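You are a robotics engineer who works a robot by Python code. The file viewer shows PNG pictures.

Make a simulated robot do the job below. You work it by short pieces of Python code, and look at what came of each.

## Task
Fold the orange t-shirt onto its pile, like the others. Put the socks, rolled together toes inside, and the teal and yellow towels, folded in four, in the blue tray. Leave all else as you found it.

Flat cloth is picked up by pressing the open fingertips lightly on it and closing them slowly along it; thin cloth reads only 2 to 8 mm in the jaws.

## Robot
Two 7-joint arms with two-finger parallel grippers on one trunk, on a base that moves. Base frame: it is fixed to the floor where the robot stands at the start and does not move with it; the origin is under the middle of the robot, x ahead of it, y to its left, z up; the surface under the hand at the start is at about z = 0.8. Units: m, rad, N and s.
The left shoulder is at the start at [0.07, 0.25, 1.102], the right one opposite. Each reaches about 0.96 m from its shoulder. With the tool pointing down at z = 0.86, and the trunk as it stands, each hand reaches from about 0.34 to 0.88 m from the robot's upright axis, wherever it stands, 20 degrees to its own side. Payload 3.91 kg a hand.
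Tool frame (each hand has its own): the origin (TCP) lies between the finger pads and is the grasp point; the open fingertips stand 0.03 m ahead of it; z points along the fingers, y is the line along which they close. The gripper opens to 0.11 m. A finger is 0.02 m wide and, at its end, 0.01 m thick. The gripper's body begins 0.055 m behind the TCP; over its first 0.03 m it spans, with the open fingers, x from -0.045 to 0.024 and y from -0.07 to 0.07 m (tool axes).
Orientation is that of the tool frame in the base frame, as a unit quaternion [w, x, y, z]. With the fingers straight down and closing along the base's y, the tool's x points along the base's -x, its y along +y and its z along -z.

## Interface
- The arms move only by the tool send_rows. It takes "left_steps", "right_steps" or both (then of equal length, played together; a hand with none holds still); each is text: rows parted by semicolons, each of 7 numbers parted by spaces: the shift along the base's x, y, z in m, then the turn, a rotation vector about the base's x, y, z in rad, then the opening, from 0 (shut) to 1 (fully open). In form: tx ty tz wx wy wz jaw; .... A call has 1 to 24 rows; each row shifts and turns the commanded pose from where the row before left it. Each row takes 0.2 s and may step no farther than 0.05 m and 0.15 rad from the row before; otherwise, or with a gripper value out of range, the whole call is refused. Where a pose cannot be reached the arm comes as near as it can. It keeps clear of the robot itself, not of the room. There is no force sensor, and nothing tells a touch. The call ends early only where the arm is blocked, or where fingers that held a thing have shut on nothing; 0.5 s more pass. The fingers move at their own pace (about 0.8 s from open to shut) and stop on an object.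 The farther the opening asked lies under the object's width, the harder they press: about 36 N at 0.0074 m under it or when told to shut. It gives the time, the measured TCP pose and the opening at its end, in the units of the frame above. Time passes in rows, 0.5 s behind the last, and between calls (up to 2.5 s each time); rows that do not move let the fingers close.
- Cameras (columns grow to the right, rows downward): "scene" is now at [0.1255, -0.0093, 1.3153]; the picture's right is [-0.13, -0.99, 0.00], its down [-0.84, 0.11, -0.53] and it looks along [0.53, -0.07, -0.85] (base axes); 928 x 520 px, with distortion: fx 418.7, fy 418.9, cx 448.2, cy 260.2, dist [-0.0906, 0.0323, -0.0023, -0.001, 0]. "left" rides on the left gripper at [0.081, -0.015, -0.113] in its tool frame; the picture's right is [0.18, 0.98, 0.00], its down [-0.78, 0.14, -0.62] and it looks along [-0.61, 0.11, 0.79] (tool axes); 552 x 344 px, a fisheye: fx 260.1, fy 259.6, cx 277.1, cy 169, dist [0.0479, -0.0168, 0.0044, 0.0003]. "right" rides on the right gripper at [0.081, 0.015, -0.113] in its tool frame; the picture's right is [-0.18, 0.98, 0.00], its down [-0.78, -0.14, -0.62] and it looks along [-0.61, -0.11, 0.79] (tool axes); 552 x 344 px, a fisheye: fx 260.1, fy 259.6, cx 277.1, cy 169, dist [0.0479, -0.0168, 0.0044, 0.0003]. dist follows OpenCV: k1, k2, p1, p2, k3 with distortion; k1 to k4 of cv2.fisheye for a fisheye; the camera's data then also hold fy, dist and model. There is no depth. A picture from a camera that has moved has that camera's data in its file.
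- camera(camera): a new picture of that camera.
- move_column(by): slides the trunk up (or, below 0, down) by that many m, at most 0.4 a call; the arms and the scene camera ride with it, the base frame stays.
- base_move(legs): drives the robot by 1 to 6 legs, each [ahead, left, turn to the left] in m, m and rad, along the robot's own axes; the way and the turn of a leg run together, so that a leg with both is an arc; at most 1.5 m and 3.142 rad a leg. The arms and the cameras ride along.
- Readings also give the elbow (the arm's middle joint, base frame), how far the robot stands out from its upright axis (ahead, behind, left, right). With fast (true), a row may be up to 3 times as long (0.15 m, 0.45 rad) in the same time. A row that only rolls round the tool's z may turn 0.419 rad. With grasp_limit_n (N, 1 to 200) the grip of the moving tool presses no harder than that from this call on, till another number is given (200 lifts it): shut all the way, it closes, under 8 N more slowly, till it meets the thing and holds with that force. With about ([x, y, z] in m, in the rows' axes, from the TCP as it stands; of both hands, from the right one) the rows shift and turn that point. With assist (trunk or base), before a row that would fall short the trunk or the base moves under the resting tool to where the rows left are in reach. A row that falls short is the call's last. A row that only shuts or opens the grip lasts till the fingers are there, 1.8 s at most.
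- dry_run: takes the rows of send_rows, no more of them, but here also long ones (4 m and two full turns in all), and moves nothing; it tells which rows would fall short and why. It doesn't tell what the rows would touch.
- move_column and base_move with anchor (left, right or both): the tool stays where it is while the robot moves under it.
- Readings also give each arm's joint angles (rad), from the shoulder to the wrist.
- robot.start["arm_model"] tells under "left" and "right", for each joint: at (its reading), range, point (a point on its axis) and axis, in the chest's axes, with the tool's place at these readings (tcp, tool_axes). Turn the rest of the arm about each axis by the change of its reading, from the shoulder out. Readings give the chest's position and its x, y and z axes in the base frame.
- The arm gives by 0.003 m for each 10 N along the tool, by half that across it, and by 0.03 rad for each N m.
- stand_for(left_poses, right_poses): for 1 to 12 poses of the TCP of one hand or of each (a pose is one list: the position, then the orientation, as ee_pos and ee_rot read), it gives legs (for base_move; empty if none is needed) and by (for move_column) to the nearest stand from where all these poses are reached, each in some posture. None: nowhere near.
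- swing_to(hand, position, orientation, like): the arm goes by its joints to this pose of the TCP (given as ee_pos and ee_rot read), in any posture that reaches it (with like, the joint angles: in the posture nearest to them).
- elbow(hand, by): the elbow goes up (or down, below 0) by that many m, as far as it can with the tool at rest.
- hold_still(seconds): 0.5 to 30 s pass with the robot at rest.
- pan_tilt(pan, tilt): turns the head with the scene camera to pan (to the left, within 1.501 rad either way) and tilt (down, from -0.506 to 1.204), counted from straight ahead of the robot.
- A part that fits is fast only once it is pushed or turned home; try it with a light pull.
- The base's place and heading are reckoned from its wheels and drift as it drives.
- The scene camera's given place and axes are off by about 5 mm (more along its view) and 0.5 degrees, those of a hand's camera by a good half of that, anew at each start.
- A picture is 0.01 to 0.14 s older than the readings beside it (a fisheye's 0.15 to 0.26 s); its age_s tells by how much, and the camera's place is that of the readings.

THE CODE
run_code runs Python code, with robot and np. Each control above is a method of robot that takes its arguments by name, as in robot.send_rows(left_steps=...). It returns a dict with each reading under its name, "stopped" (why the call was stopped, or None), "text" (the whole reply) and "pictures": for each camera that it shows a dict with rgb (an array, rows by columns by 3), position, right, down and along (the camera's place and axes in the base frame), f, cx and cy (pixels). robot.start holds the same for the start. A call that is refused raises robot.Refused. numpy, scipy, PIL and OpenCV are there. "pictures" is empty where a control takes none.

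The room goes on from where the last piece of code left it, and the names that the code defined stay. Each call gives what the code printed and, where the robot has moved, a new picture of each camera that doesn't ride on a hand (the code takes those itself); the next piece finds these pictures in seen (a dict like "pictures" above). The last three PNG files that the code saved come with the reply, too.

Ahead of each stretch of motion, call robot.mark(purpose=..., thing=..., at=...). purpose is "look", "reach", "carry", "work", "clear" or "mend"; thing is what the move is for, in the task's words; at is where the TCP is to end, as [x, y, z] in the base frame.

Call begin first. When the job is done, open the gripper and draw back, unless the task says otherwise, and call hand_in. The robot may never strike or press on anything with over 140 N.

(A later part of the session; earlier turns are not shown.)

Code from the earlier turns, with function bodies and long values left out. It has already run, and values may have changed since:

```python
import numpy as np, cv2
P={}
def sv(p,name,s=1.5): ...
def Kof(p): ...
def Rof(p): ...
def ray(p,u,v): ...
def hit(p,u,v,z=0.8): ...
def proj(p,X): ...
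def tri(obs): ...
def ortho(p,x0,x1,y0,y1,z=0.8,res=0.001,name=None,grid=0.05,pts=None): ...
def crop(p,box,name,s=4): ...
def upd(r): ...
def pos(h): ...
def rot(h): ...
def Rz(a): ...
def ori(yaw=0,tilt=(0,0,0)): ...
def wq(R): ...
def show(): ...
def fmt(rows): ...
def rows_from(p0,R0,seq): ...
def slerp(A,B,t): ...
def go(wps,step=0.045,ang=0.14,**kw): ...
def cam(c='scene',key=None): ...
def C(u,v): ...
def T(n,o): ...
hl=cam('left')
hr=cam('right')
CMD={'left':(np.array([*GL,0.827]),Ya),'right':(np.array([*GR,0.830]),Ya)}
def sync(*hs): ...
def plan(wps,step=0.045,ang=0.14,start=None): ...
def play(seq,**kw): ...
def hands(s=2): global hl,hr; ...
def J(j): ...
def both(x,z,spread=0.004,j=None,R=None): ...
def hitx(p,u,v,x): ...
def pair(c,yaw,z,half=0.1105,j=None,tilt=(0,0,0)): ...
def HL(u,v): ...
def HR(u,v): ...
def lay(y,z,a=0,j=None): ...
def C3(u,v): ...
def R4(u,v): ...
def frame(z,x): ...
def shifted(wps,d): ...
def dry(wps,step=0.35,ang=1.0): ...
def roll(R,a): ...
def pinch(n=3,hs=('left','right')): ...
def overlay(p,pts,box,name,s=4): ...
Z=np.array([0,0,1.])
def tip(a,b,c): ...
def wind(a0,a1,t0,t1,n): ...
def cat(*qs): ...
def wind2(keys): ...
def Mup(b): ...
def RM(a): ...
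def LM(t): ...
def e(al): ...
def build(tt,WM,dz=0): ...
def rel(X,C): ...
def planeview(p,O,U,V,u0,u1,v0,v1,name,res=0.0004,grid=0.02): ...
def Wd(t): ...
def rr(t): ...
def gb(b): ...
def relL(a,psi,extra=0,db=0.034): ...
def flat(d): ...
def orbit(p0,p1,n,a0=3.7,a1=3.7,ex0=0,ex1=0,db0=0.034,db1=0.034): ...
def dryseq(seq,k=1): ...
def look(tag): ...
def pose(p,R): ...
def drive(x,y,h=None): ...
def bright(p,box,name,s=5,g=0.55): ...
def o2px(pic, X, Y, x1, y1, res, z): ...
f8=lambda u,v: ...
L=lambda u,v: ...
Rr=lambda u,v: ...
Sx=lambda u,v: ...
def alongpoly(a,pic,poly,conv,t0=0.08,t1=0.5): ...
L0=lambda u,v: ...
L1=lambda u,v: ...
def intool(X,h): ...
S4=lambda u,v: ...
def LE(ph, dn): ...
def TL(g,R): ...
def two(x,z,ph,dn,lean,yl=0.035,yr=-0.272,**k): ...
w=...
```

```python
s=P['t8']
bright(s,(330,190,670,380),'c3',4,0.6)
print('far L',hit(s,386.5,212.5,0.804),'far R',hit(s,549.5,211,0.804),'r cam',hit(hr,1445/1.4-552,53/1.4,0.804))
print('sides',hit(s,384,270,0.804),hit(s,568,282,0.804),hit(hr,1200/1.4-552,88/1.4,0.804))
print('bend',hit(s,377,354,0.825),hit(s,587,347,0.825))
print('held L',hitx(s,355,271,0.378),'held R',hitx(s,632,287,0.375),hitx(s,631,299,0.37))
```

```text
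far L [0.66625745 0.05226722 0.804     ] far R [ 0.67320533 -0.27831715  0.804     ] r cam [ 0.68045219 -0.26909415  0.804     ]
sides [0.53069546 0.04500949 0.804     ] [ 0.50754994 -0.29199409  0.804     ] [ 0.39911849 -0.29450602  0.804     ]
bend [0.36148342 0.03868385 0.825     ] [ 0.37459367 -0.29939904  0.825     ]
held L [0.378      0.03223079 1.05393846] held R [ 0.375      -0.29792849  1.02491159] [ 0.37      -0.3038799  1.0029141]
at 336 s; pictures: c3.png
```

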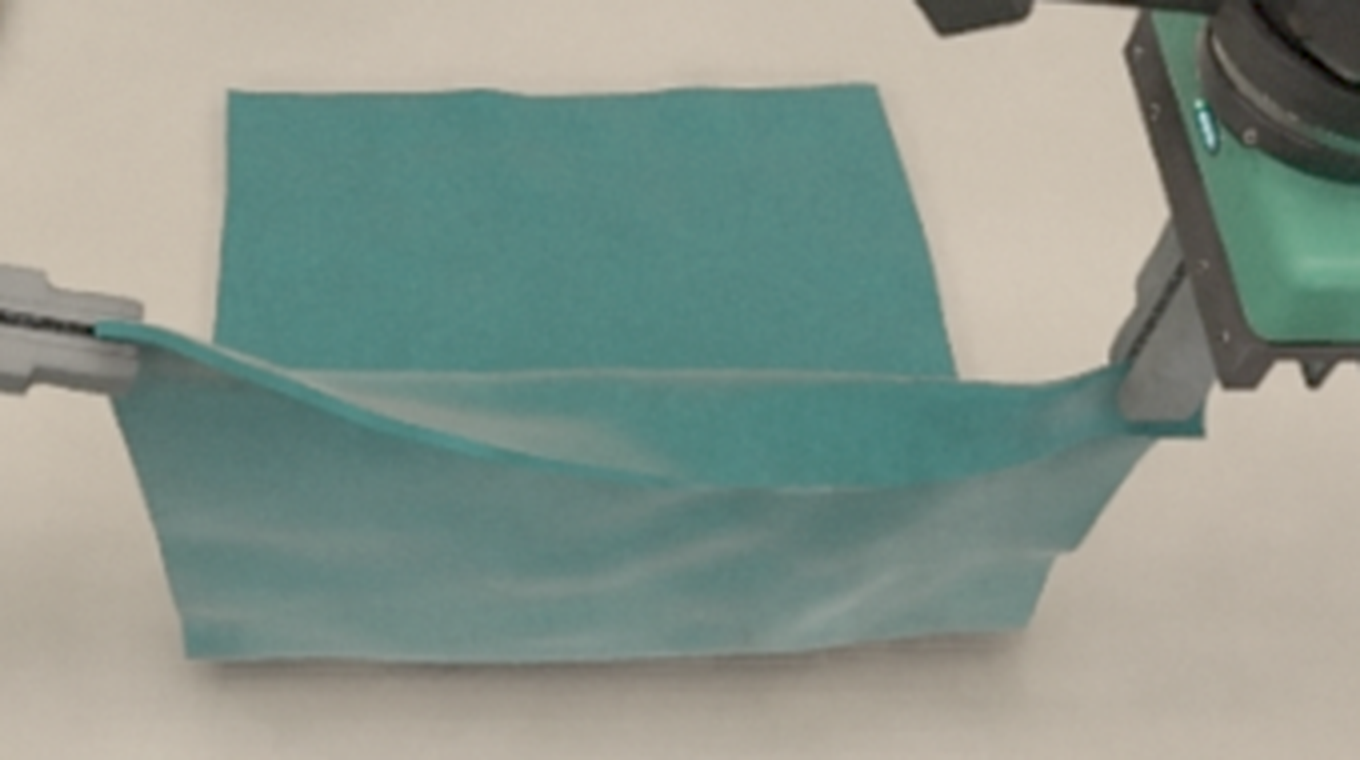

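```python
def two2(x,z,ph,dn,lean,t,dx=0.009,**k):
    Rl=LE(ph,dn); Rr_=ori(-np.pi/2,(0,lean,0))
    return dict({'left':(TL([x,0.035+0.02*t,z],Rl),Rl,0),'right':(TL([x+dx*t,-0.272+0.021*t,z],Rr_),Rr_,0)},**k)
w=[two2(0.453,1.048,1.4,0.33,0.12,0.2,step=0.03),two2(0.527,1.006,1.05,0.42,0.25,0.45,step=0.035),two2(0.586,0.948,0.72,0.5,0.36,0.7,step=0.035),
   two2(0.625,0.886,0.42,0.58,0.45,0.9,step=0.03),two2(0.644,0.832,0.18,0.65,0.5,1.0,step=0.02)]
dry(w)
robot.mark(purpose='work',thing='teal towel',at=[0.644,0.07,0.844])
```

```text
15 rows: every row is in reach
at 337 s; pictures: scene
```

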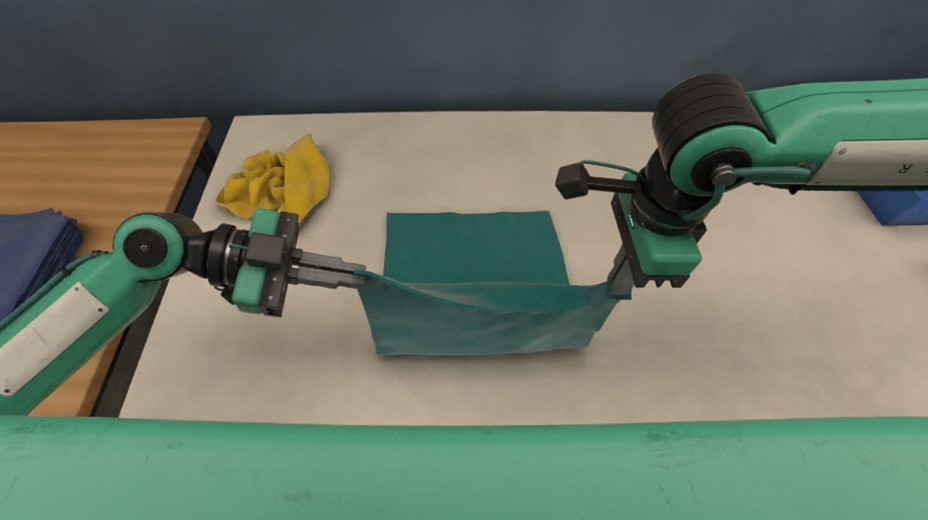

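```python
go(w); show(); hands(); P['t9']=cam('scene'); bright(P['t9'],(330,170,670,380),'c3',4,0.6)
```

```text
left rows 15 at [0.6436 0.0702 0.844 ] err [-0.0004 -0.0007 -0.0001] rot err 0.006 open 0.003
right rows 15 at [ 0.6623 -0.2518  0.8497] err [-0.0003 -0.0008  0.0001] rot err 0.005 open 0.0042
left [0.6436 0.0702 0.844 ] z [ 0.002 -0.798 -0.603] y [ 0.175  0.594 -0.785] open 0.003 q [0.703, 0.574, -0.853, 1.312, 1.745, -1.15, 0.082] elb [0.3049, 0.38, 0.9951]
right [ 0.6623 -0.2518  0.8497] z [-0.476  0.001 -0.88 ] y [ 0.88   0.002 -0.476] open 0.0042 q [1.346, 0.325, -1.82, 0.904, -1.269, 1.599, -1.012] elb [0.4549, -0.433, 1.158]
base [0.0074, -0.0758, 0.011] chest [0.0127, -0.0771, 1.2488] t 340.2 stopped None
at 341 s; pictures: scene, hands.png, c3.png
```

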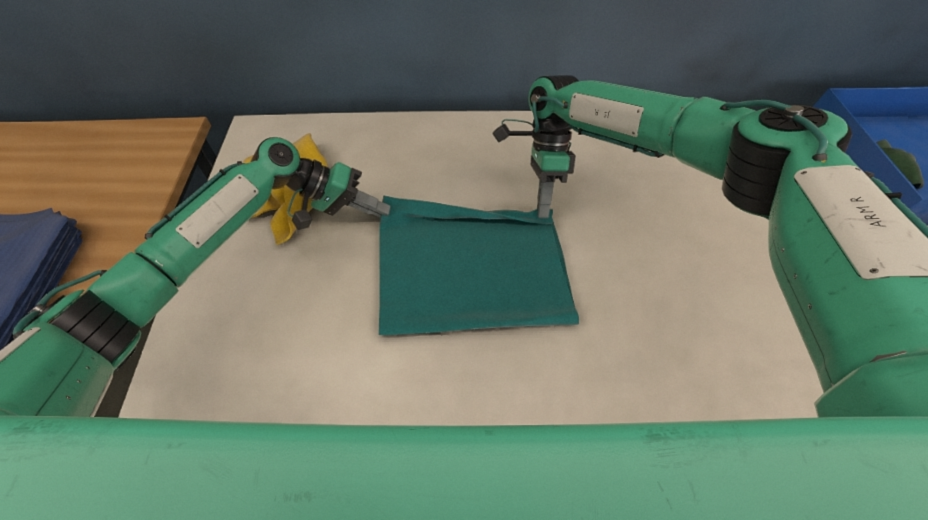

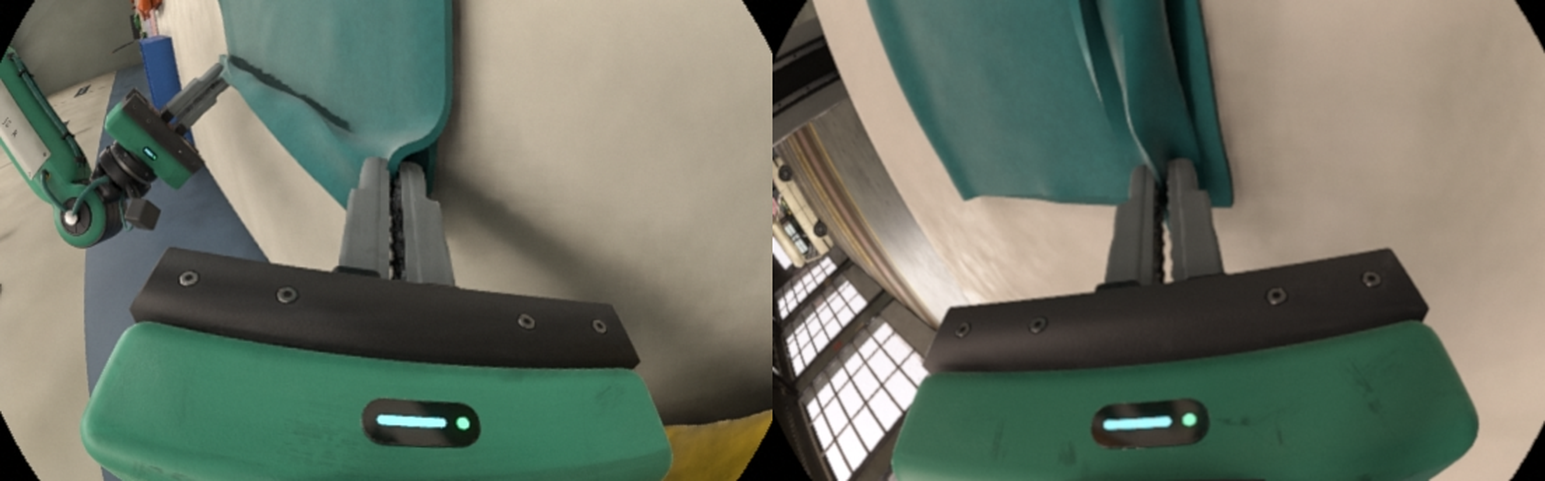

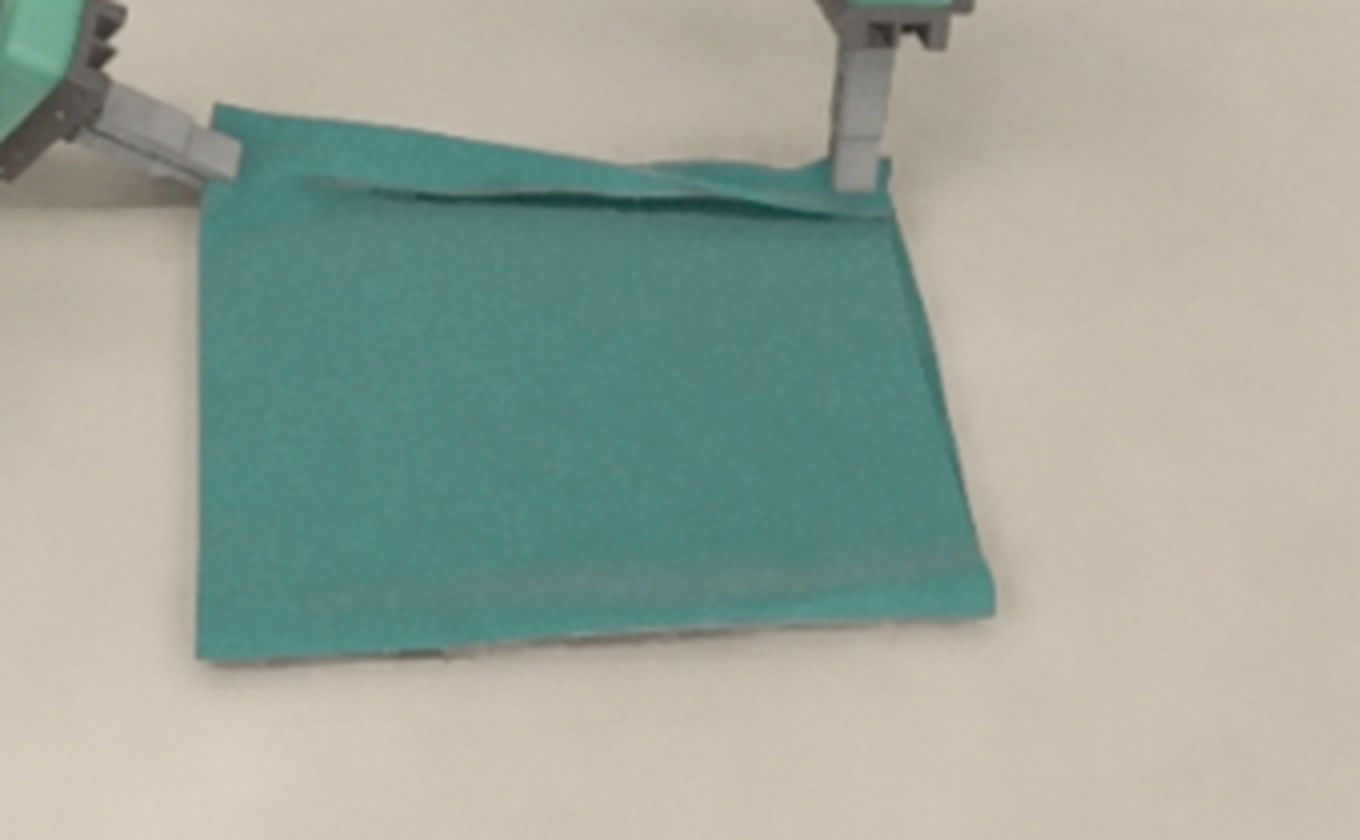

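```python
pl,Rl=CMD['left']; pr,Rr_=CMD['right']; zl=Rl.as_matrix()[:,2]; zr=Rr_.as_matrix()[:,2]
w=[{'left':(pl+0.002*Z,Rl,0.16),'right':(pr+0.002*Z,Rr_,0.25),'n':2},
   {'left':(pl+[0,0.012,0.006],Rl,0.18),'right':(pr+[0.014,0,0.010],Rr_,0.28),'n':2},
   {'left':(pl+[-0.003,0.03,0.022],Rl,0.2),'right':(pr+[0.03,0,0.03],ori(-np.pi/2,(0,0.4,0)),0.3),'n':2},
   {'left':(pl+[-0.04,0.03,0.09],ori(0,(-0.62,0,0)),0.4),'right':(pr+[0.02,0.01,0.09],ori(-1.25,(0,0.25,0)),0.45),'n':3}]
dry(w)
robot.mark(purpose='clear',thing='teal towel',at=list(pl+[-0.04,0.03,0.09]))
go(w); hands(); P['t10']=cam('scene'); bright(P['t10'],(330,170,670,380),'c3',4,0.6)
```

```text
9 rows: every row is in reach
left rows 9 at [0.603  0.1003 0.9347] err [-0.001  -0.0006  0.0006] rot err 0.007 open 0.0443
right rows 9 at [ 0.6819 -0.2423  0.94  ] err [-0.0007 -0.0013  0.0004] rot err 0.006 open 0.0491
at 343 s; pictures: scene, hands.png, c3.png
```

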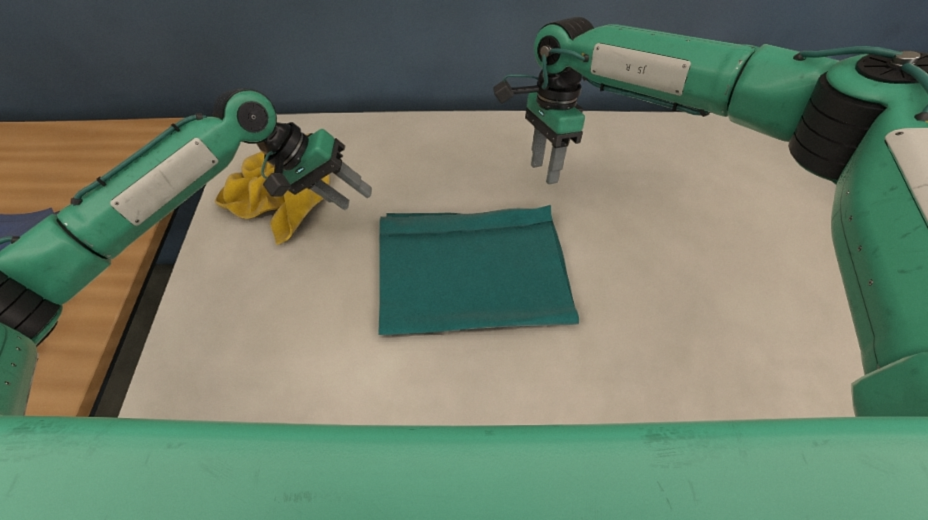

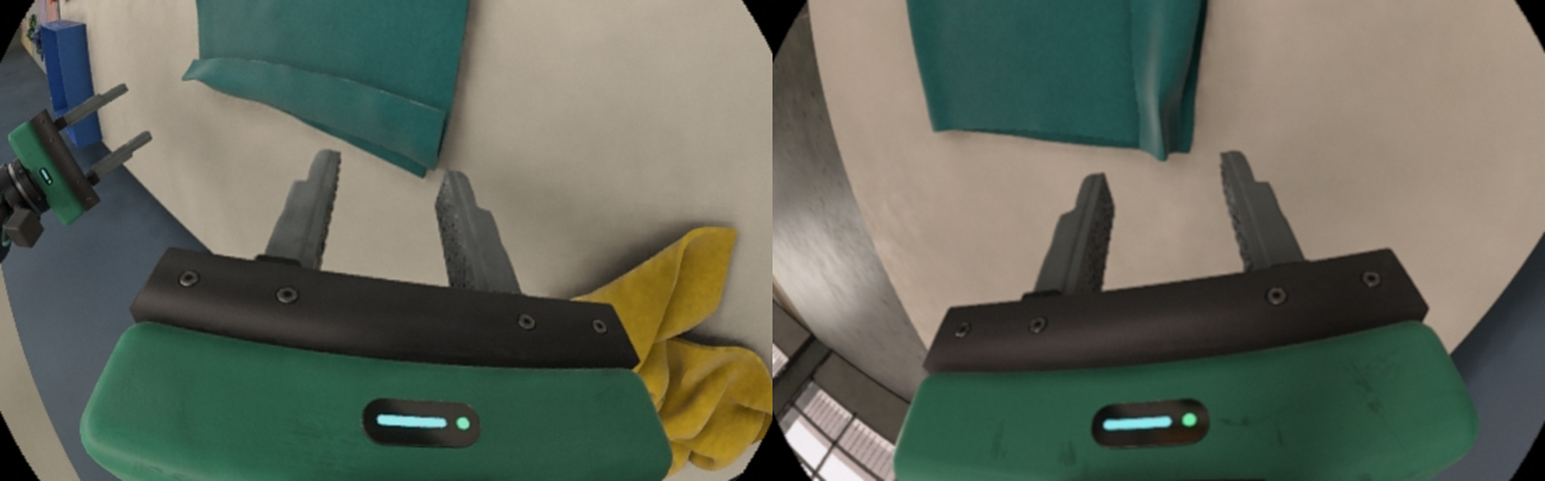

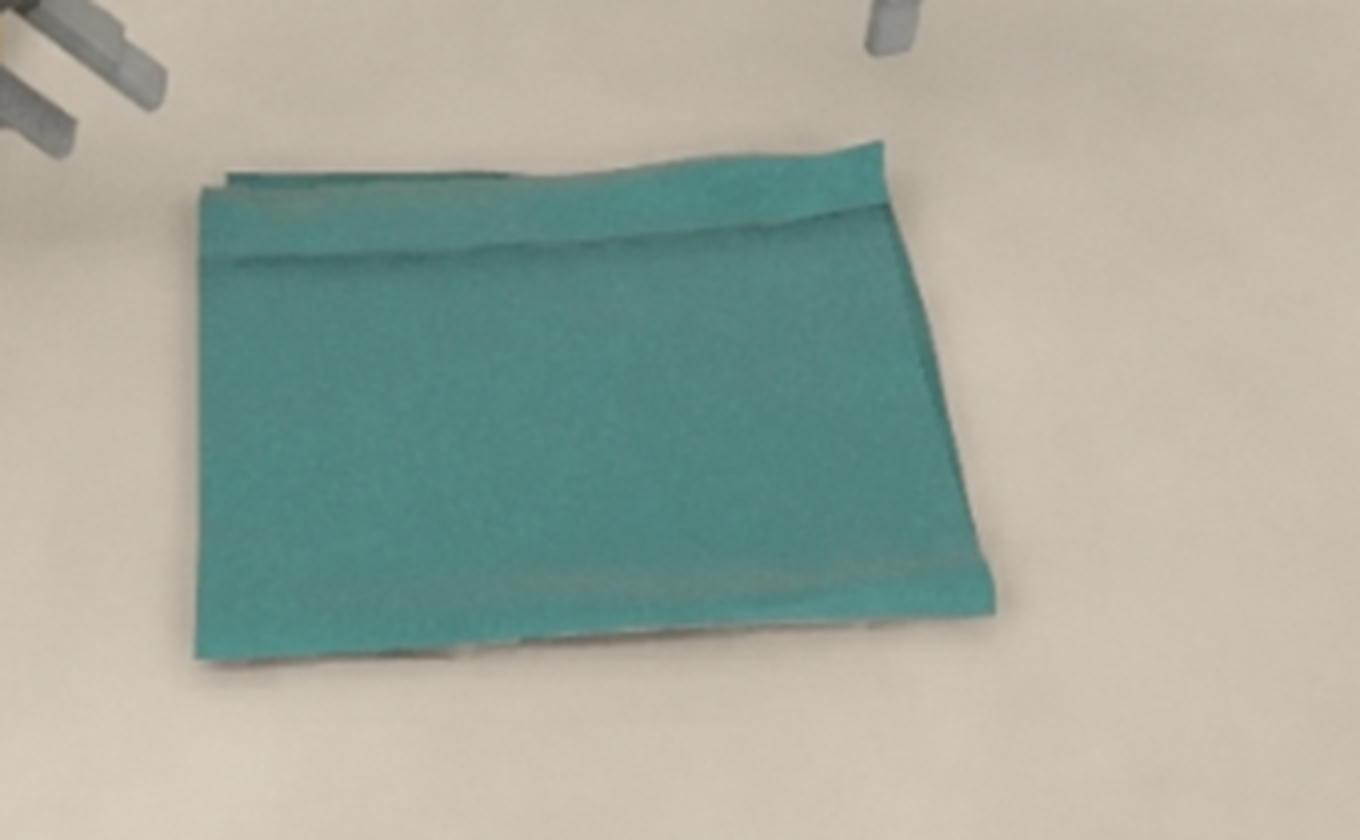

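```python
s=P['t10']; S3=lambda u,v:(s,330+u/4,170+v/4)
HL=lambda u,v:(hl,u/1.4,v/1.4); HR=lambda u,v:(hr,u/1.4-552,v/1.4)
T('R top corner',[S3(883,142),HL(183,80),HR(1166,160)])
T('L top corner',[S3(202,187),HL(436,168)])
T('R near',[S3(995,612),HR(936,131)])
for nm,q in [('NL',(197,657)),('NR',(995,612)),('FLb',(228,174)),('FLt',(202,187)),('Lmid',(199,420)),('Rmid_b',(942,380)),('Rmid_t',(928,380)),('band R',(888,205))]: print(nm,np.round(hit(*S3(*q),0.808),4))
print('bottom R', hit(*HR(1190,152),0.804),'L',hit(*HL(425,177),0.804))
ortho(s,0.35,0.73,-0.33,0.10,0.808,0.0005,'o1',0.05)
```

```text
R top corner [ 0.6563 -0.2711  0.8326] [0.0058 0.009  0.0055]
L top corner [0.6391 0.0619 0.8161] [0.0056 0.0056]
R near [ 0.4261 -0.2986  0.8066] [0.0006 0.0006]
NL [0.4031 0.0411 0.808 ]
NR [ 0.4253 -0.2974  0.808 ]
FLb [0.6605 0.0501 0.808 ]
FLt [0.6522 0.0623 0.808 ]
Lmid [0.5181 0.0509 0.808 ]
Rmid_b [ 0.542  -0.2907  0.808 ]
Rmid_t [ 0.542  -0.2841  0.808 ]
band R [ 0.6439 -0.2782  0.808 ]
bottom R [ 0.67302373 -0.27017579  0.804     ] L [0.65054915 0.0534264  0.804     ]
at 343 s; pictures: o1.png
```

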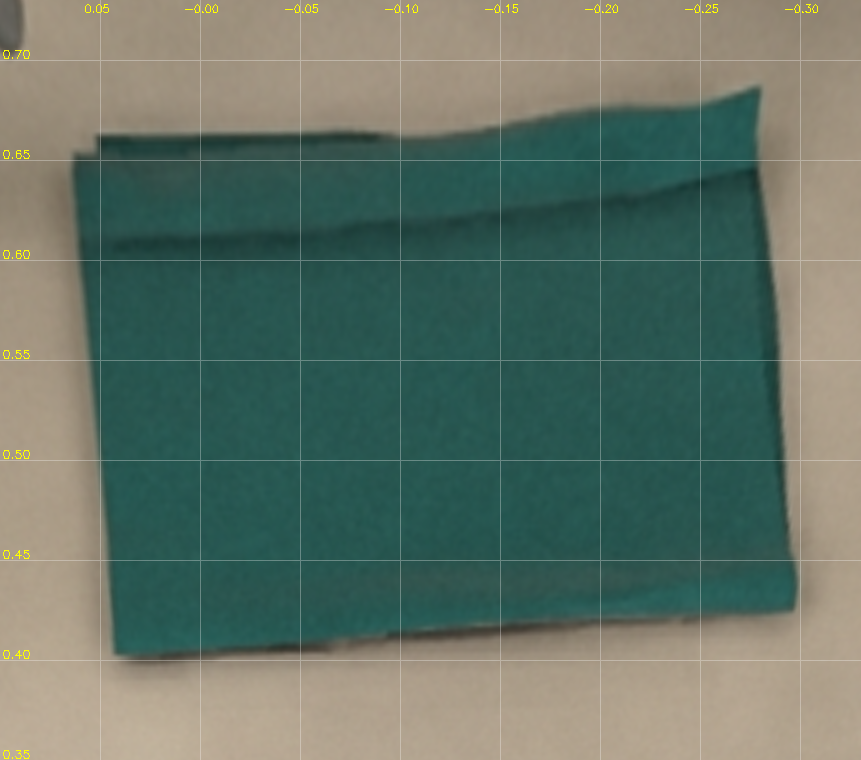

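```python
bright(hl,(115,0,355,140),'c1',6,0.6); bright(hr,(220,0,340,130),'c2',7,0.6)
```

```text
at 343 s; pictures: c1.png, c2.png
```

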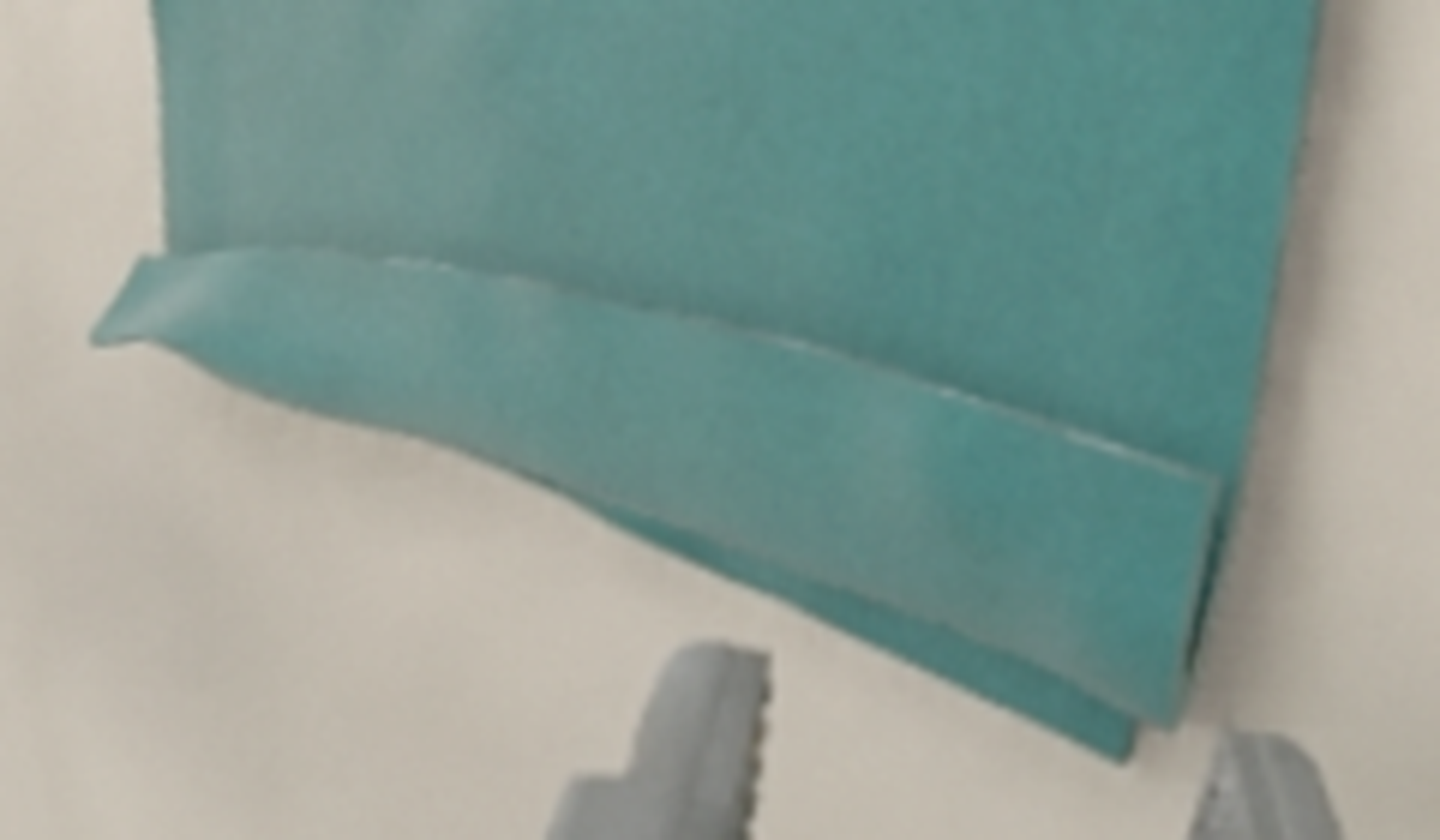

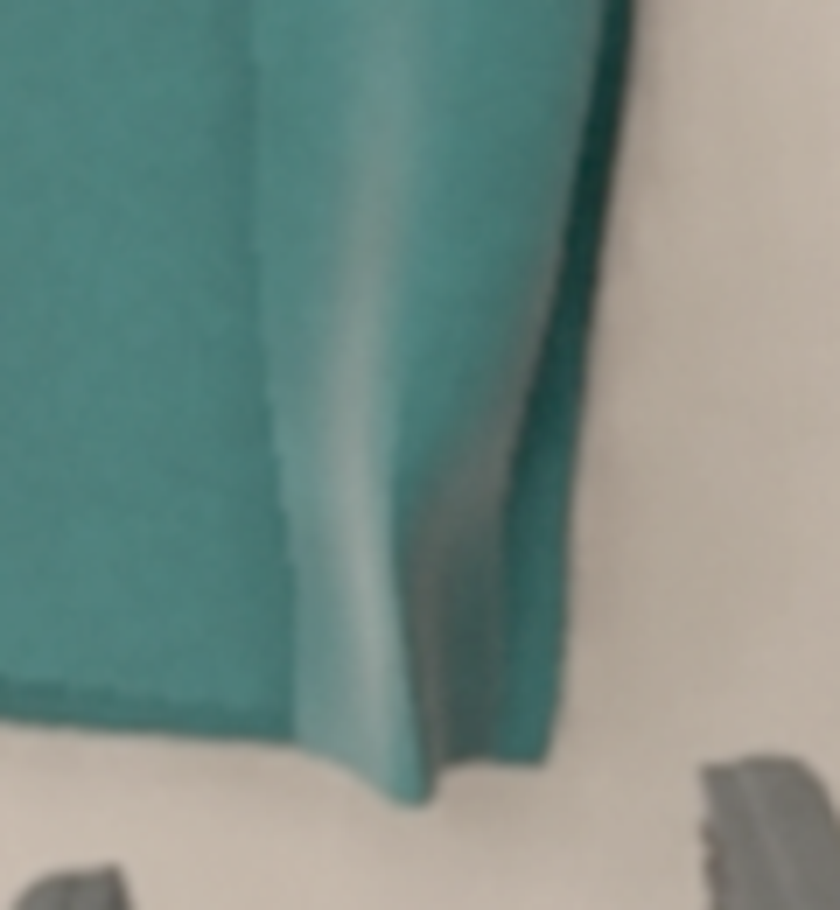

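```python
Ry=ori(0.05)
w=[{'left':([0.575,-0.015,0.875],Ry,0.9),'right':([0.592,-0.203,0.88],Ry,0.9)},
   {'left':([0.578,-0.022,0.84],Ry,0.9),'right':([0.595,-0.198,0.844],Ry,0.9),'n':3}]
dry(w+[{'left':([0.69,-0.017,0.84],Ry,0.9),'right':([0.705,-0.193,0.844],Ry,0.9)}])
robot.mark(purpose='mend',thing='teal towel',at=[0.578,-0.022,0.84])
go(w); hands(); P['t11']=cam('scene'); bright(P['t11'],(330,170,670,380),'c3',4,0.6)
```

```text
6 rows: every row is in reach
left rows 13 at [ 0.5777 -0.0236  0.8404] err [-0.0003 -0.0016  0.0004] rot err 0.003 open 0.0994
right rows 13 at [ 0.5952 -0.1991  0.8439] err [ 0.0002 -0.0011 -0.0001] rot err 0.004 open 0.099
at 347 s; pictures: scene, hands.png, c3.png
```

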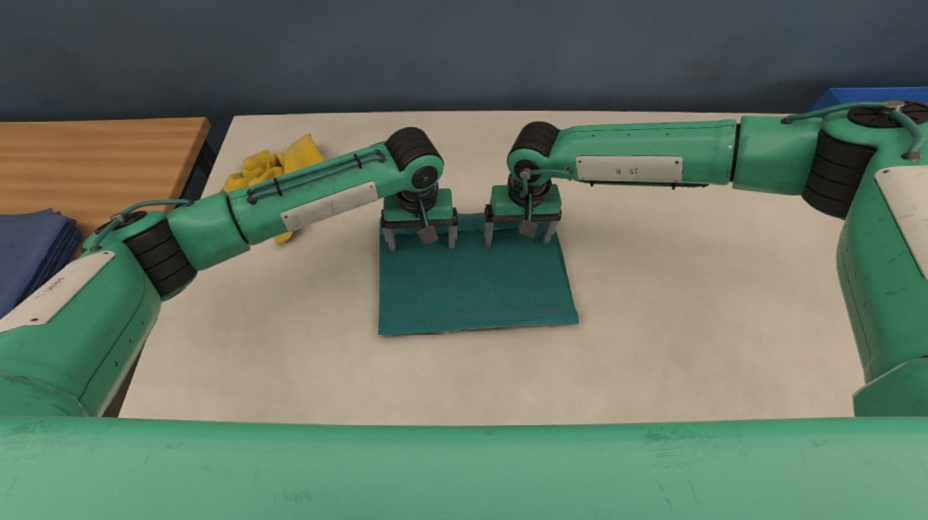

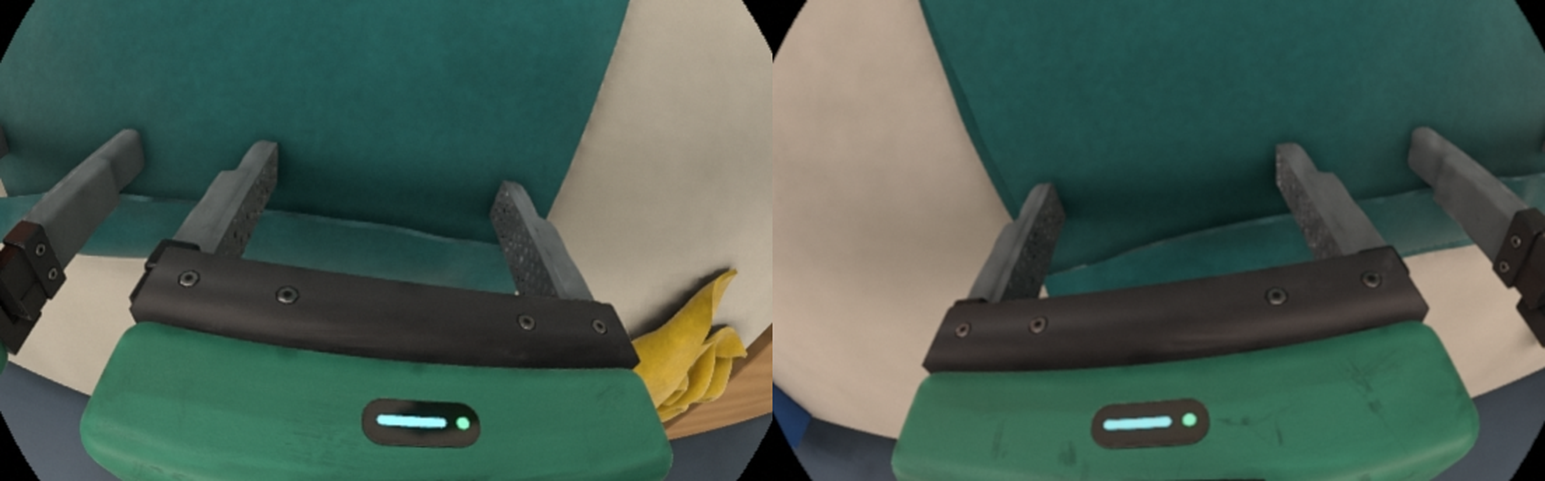

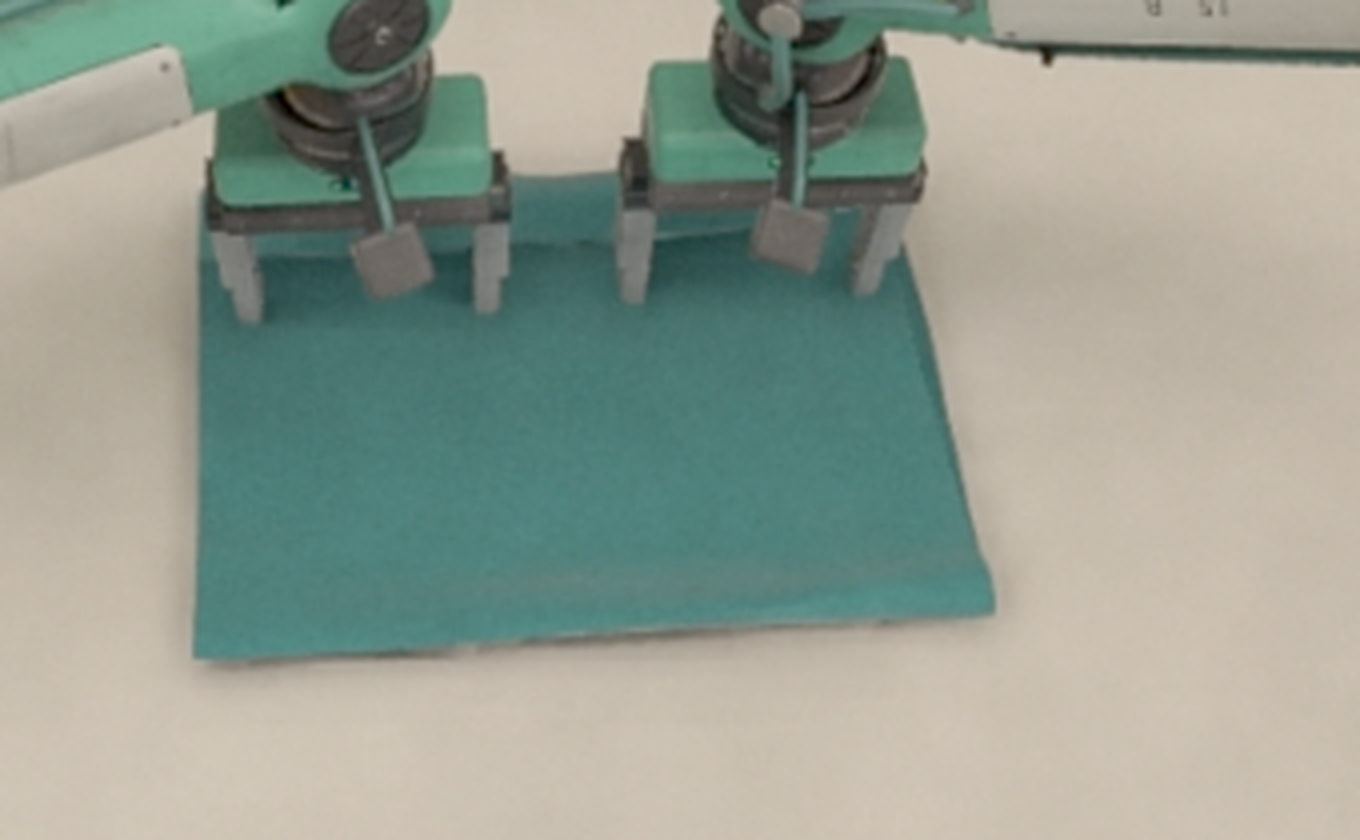

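```python
robot.mark(purpose='mend',thing='teal towel',at=[0.69,-0.017,0.839])
go([{'left':([0.592,-0.021,0.8385],Ry,None),'right':([0.609,-0.197,0.8425],Ry,None),'n':1},{'left':([0.635,-0.019,0.8385],Ry,None),'right':([0.652,-0.195,0.8425],Ry,None),'n':4}])
hands(); P['t12']=cam('scene'); bright(P['t12'],(330,170,670,380),'c3',4,0.6)
```

```text
left rows 5 at [ 0.6345 -0.0201  0.8395] err [-0.0005 -0.0011  0.001 ] rot err 0.002 open 0.0994
right rows 5 at [ 0.6517 -0.1955  0.8427] err [-0.0003 -0.0005  0.0002] rot err 0.006 open 0.099
at 348 s; pictures: scene, hands.png, c3.png
```

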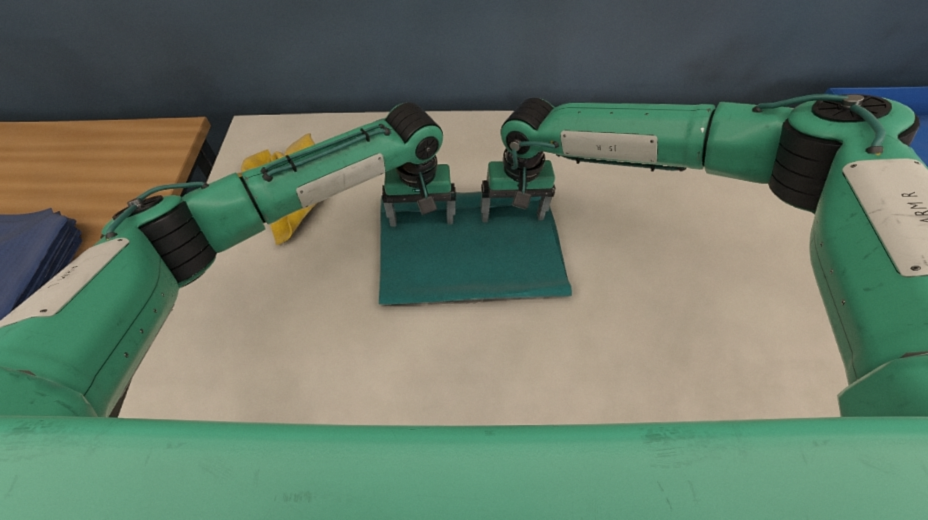

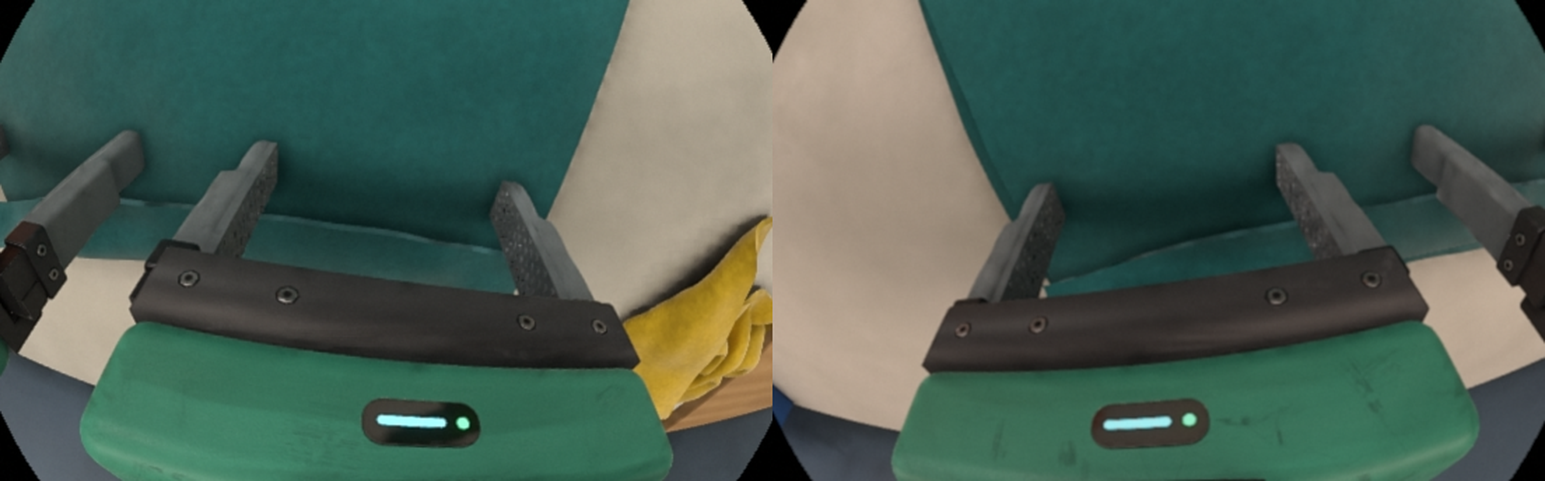

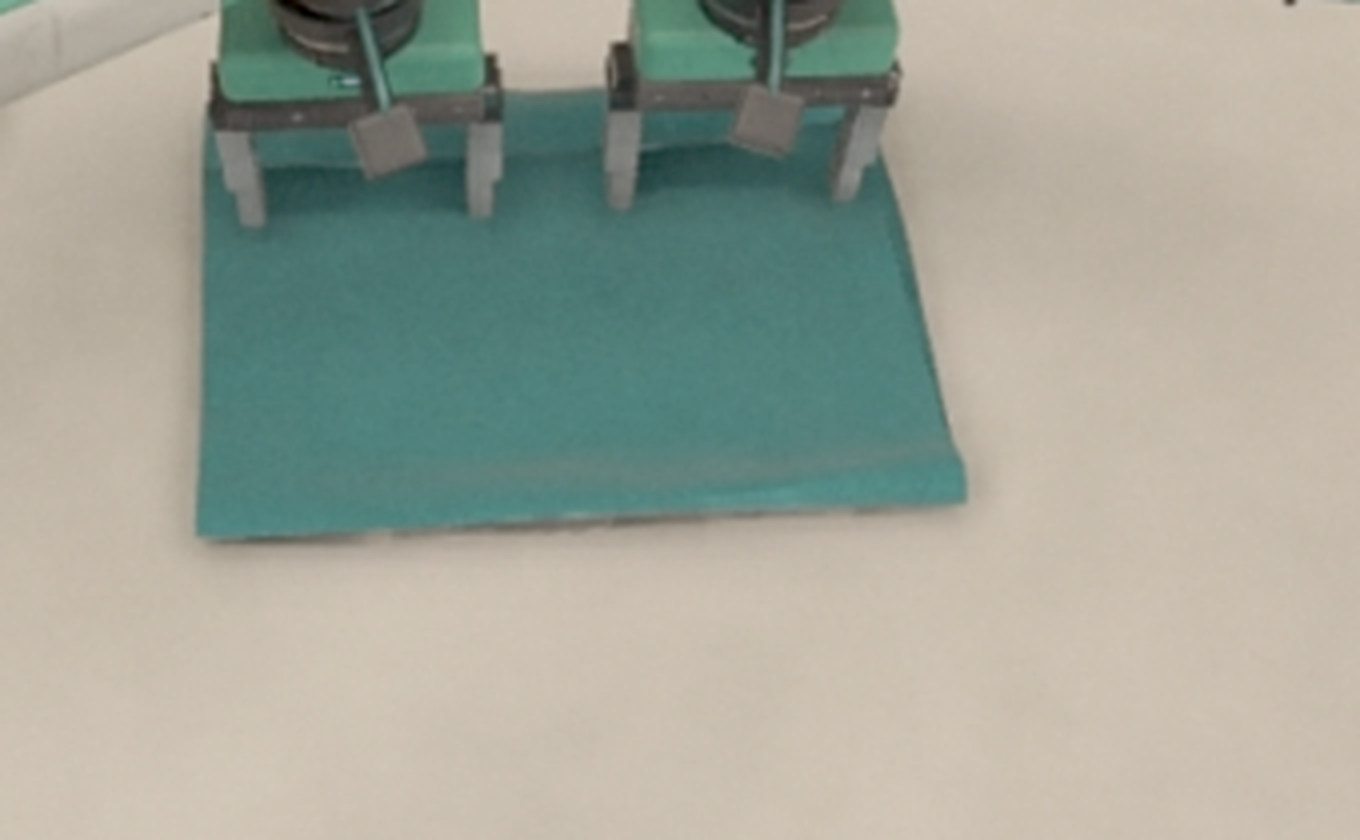

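```python
w=[{'left':([0.636,-0.019,0.8425],Ry,None),'right':([0.653,-0.195,0.8465],Ry,None),'n':1},{'left':([0.685,-0.017,0.8420],Ry,None),'right':([0.703,-0.193,0.8460],Ry,None),'n':5}]
robot.mark(purpose='mend',thing='teal towel',at=[0.745,-0.015,0.842])
go(w)
hands(); P['t13']=cam('scene'); bright(P['t13'],(330,130,670,340),'c3',4,0.6)
```

```text
left rows 6 at [ 0.6852 -0.0188  0.8423] err [ 0.0002 -0.0018  0.0003] rot err 0.002 open 0.0994
right rows 6 at [ 0.7025 -0.1942  0.8456] err [-0.0005 -0.0012 -0.0004] rot err 0.006 open 0.099
at 351 s; pictures: scene, hands.png, c3.png
```

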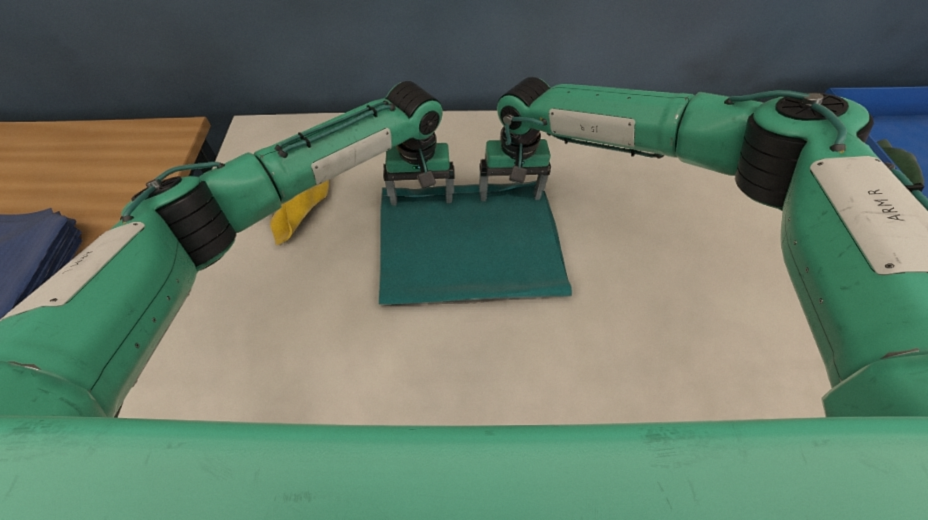

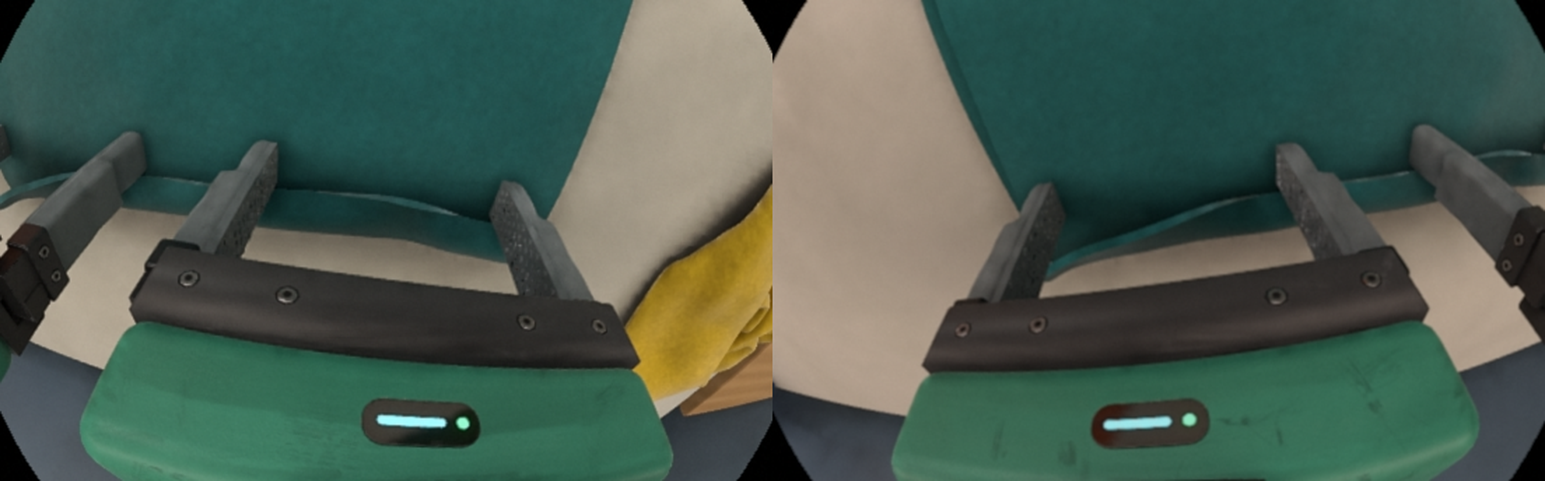

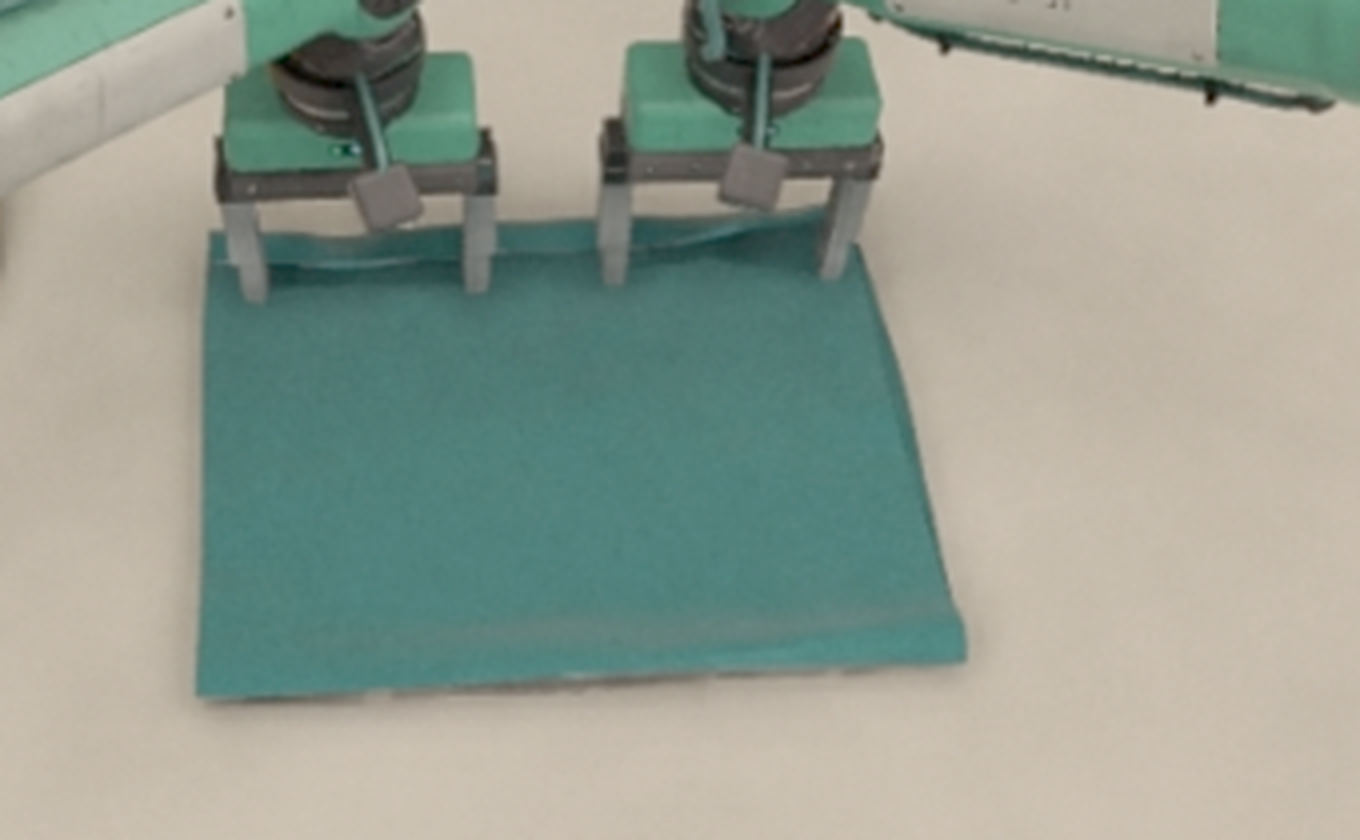

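```python
w=[{'left':([0.752,-0.014,0.8420],Ry,None),'right':([0.768,-0.190,0.8460],Ry,None),'n':6}]
dry(w); go(w)
hands(); P['t14']=cam('scene'); bright(P['t14'],(330,130,670,340),'c3',4,0.6)
```

```text
6 rows: every row is in reach
left rows 6 at [ 0.7525 -0.0157  0.8424] err [ 0.0005 -0.0017  0.0004] rot err 0.003 open 0.0994
right rows 6 at [ 0.768  -0.191   0.8451] err [ 0.     -0.001  -0.0009] rot err 0.006 open 0.099
at 353 s; pictures: scene, hands.png, c3.png
```

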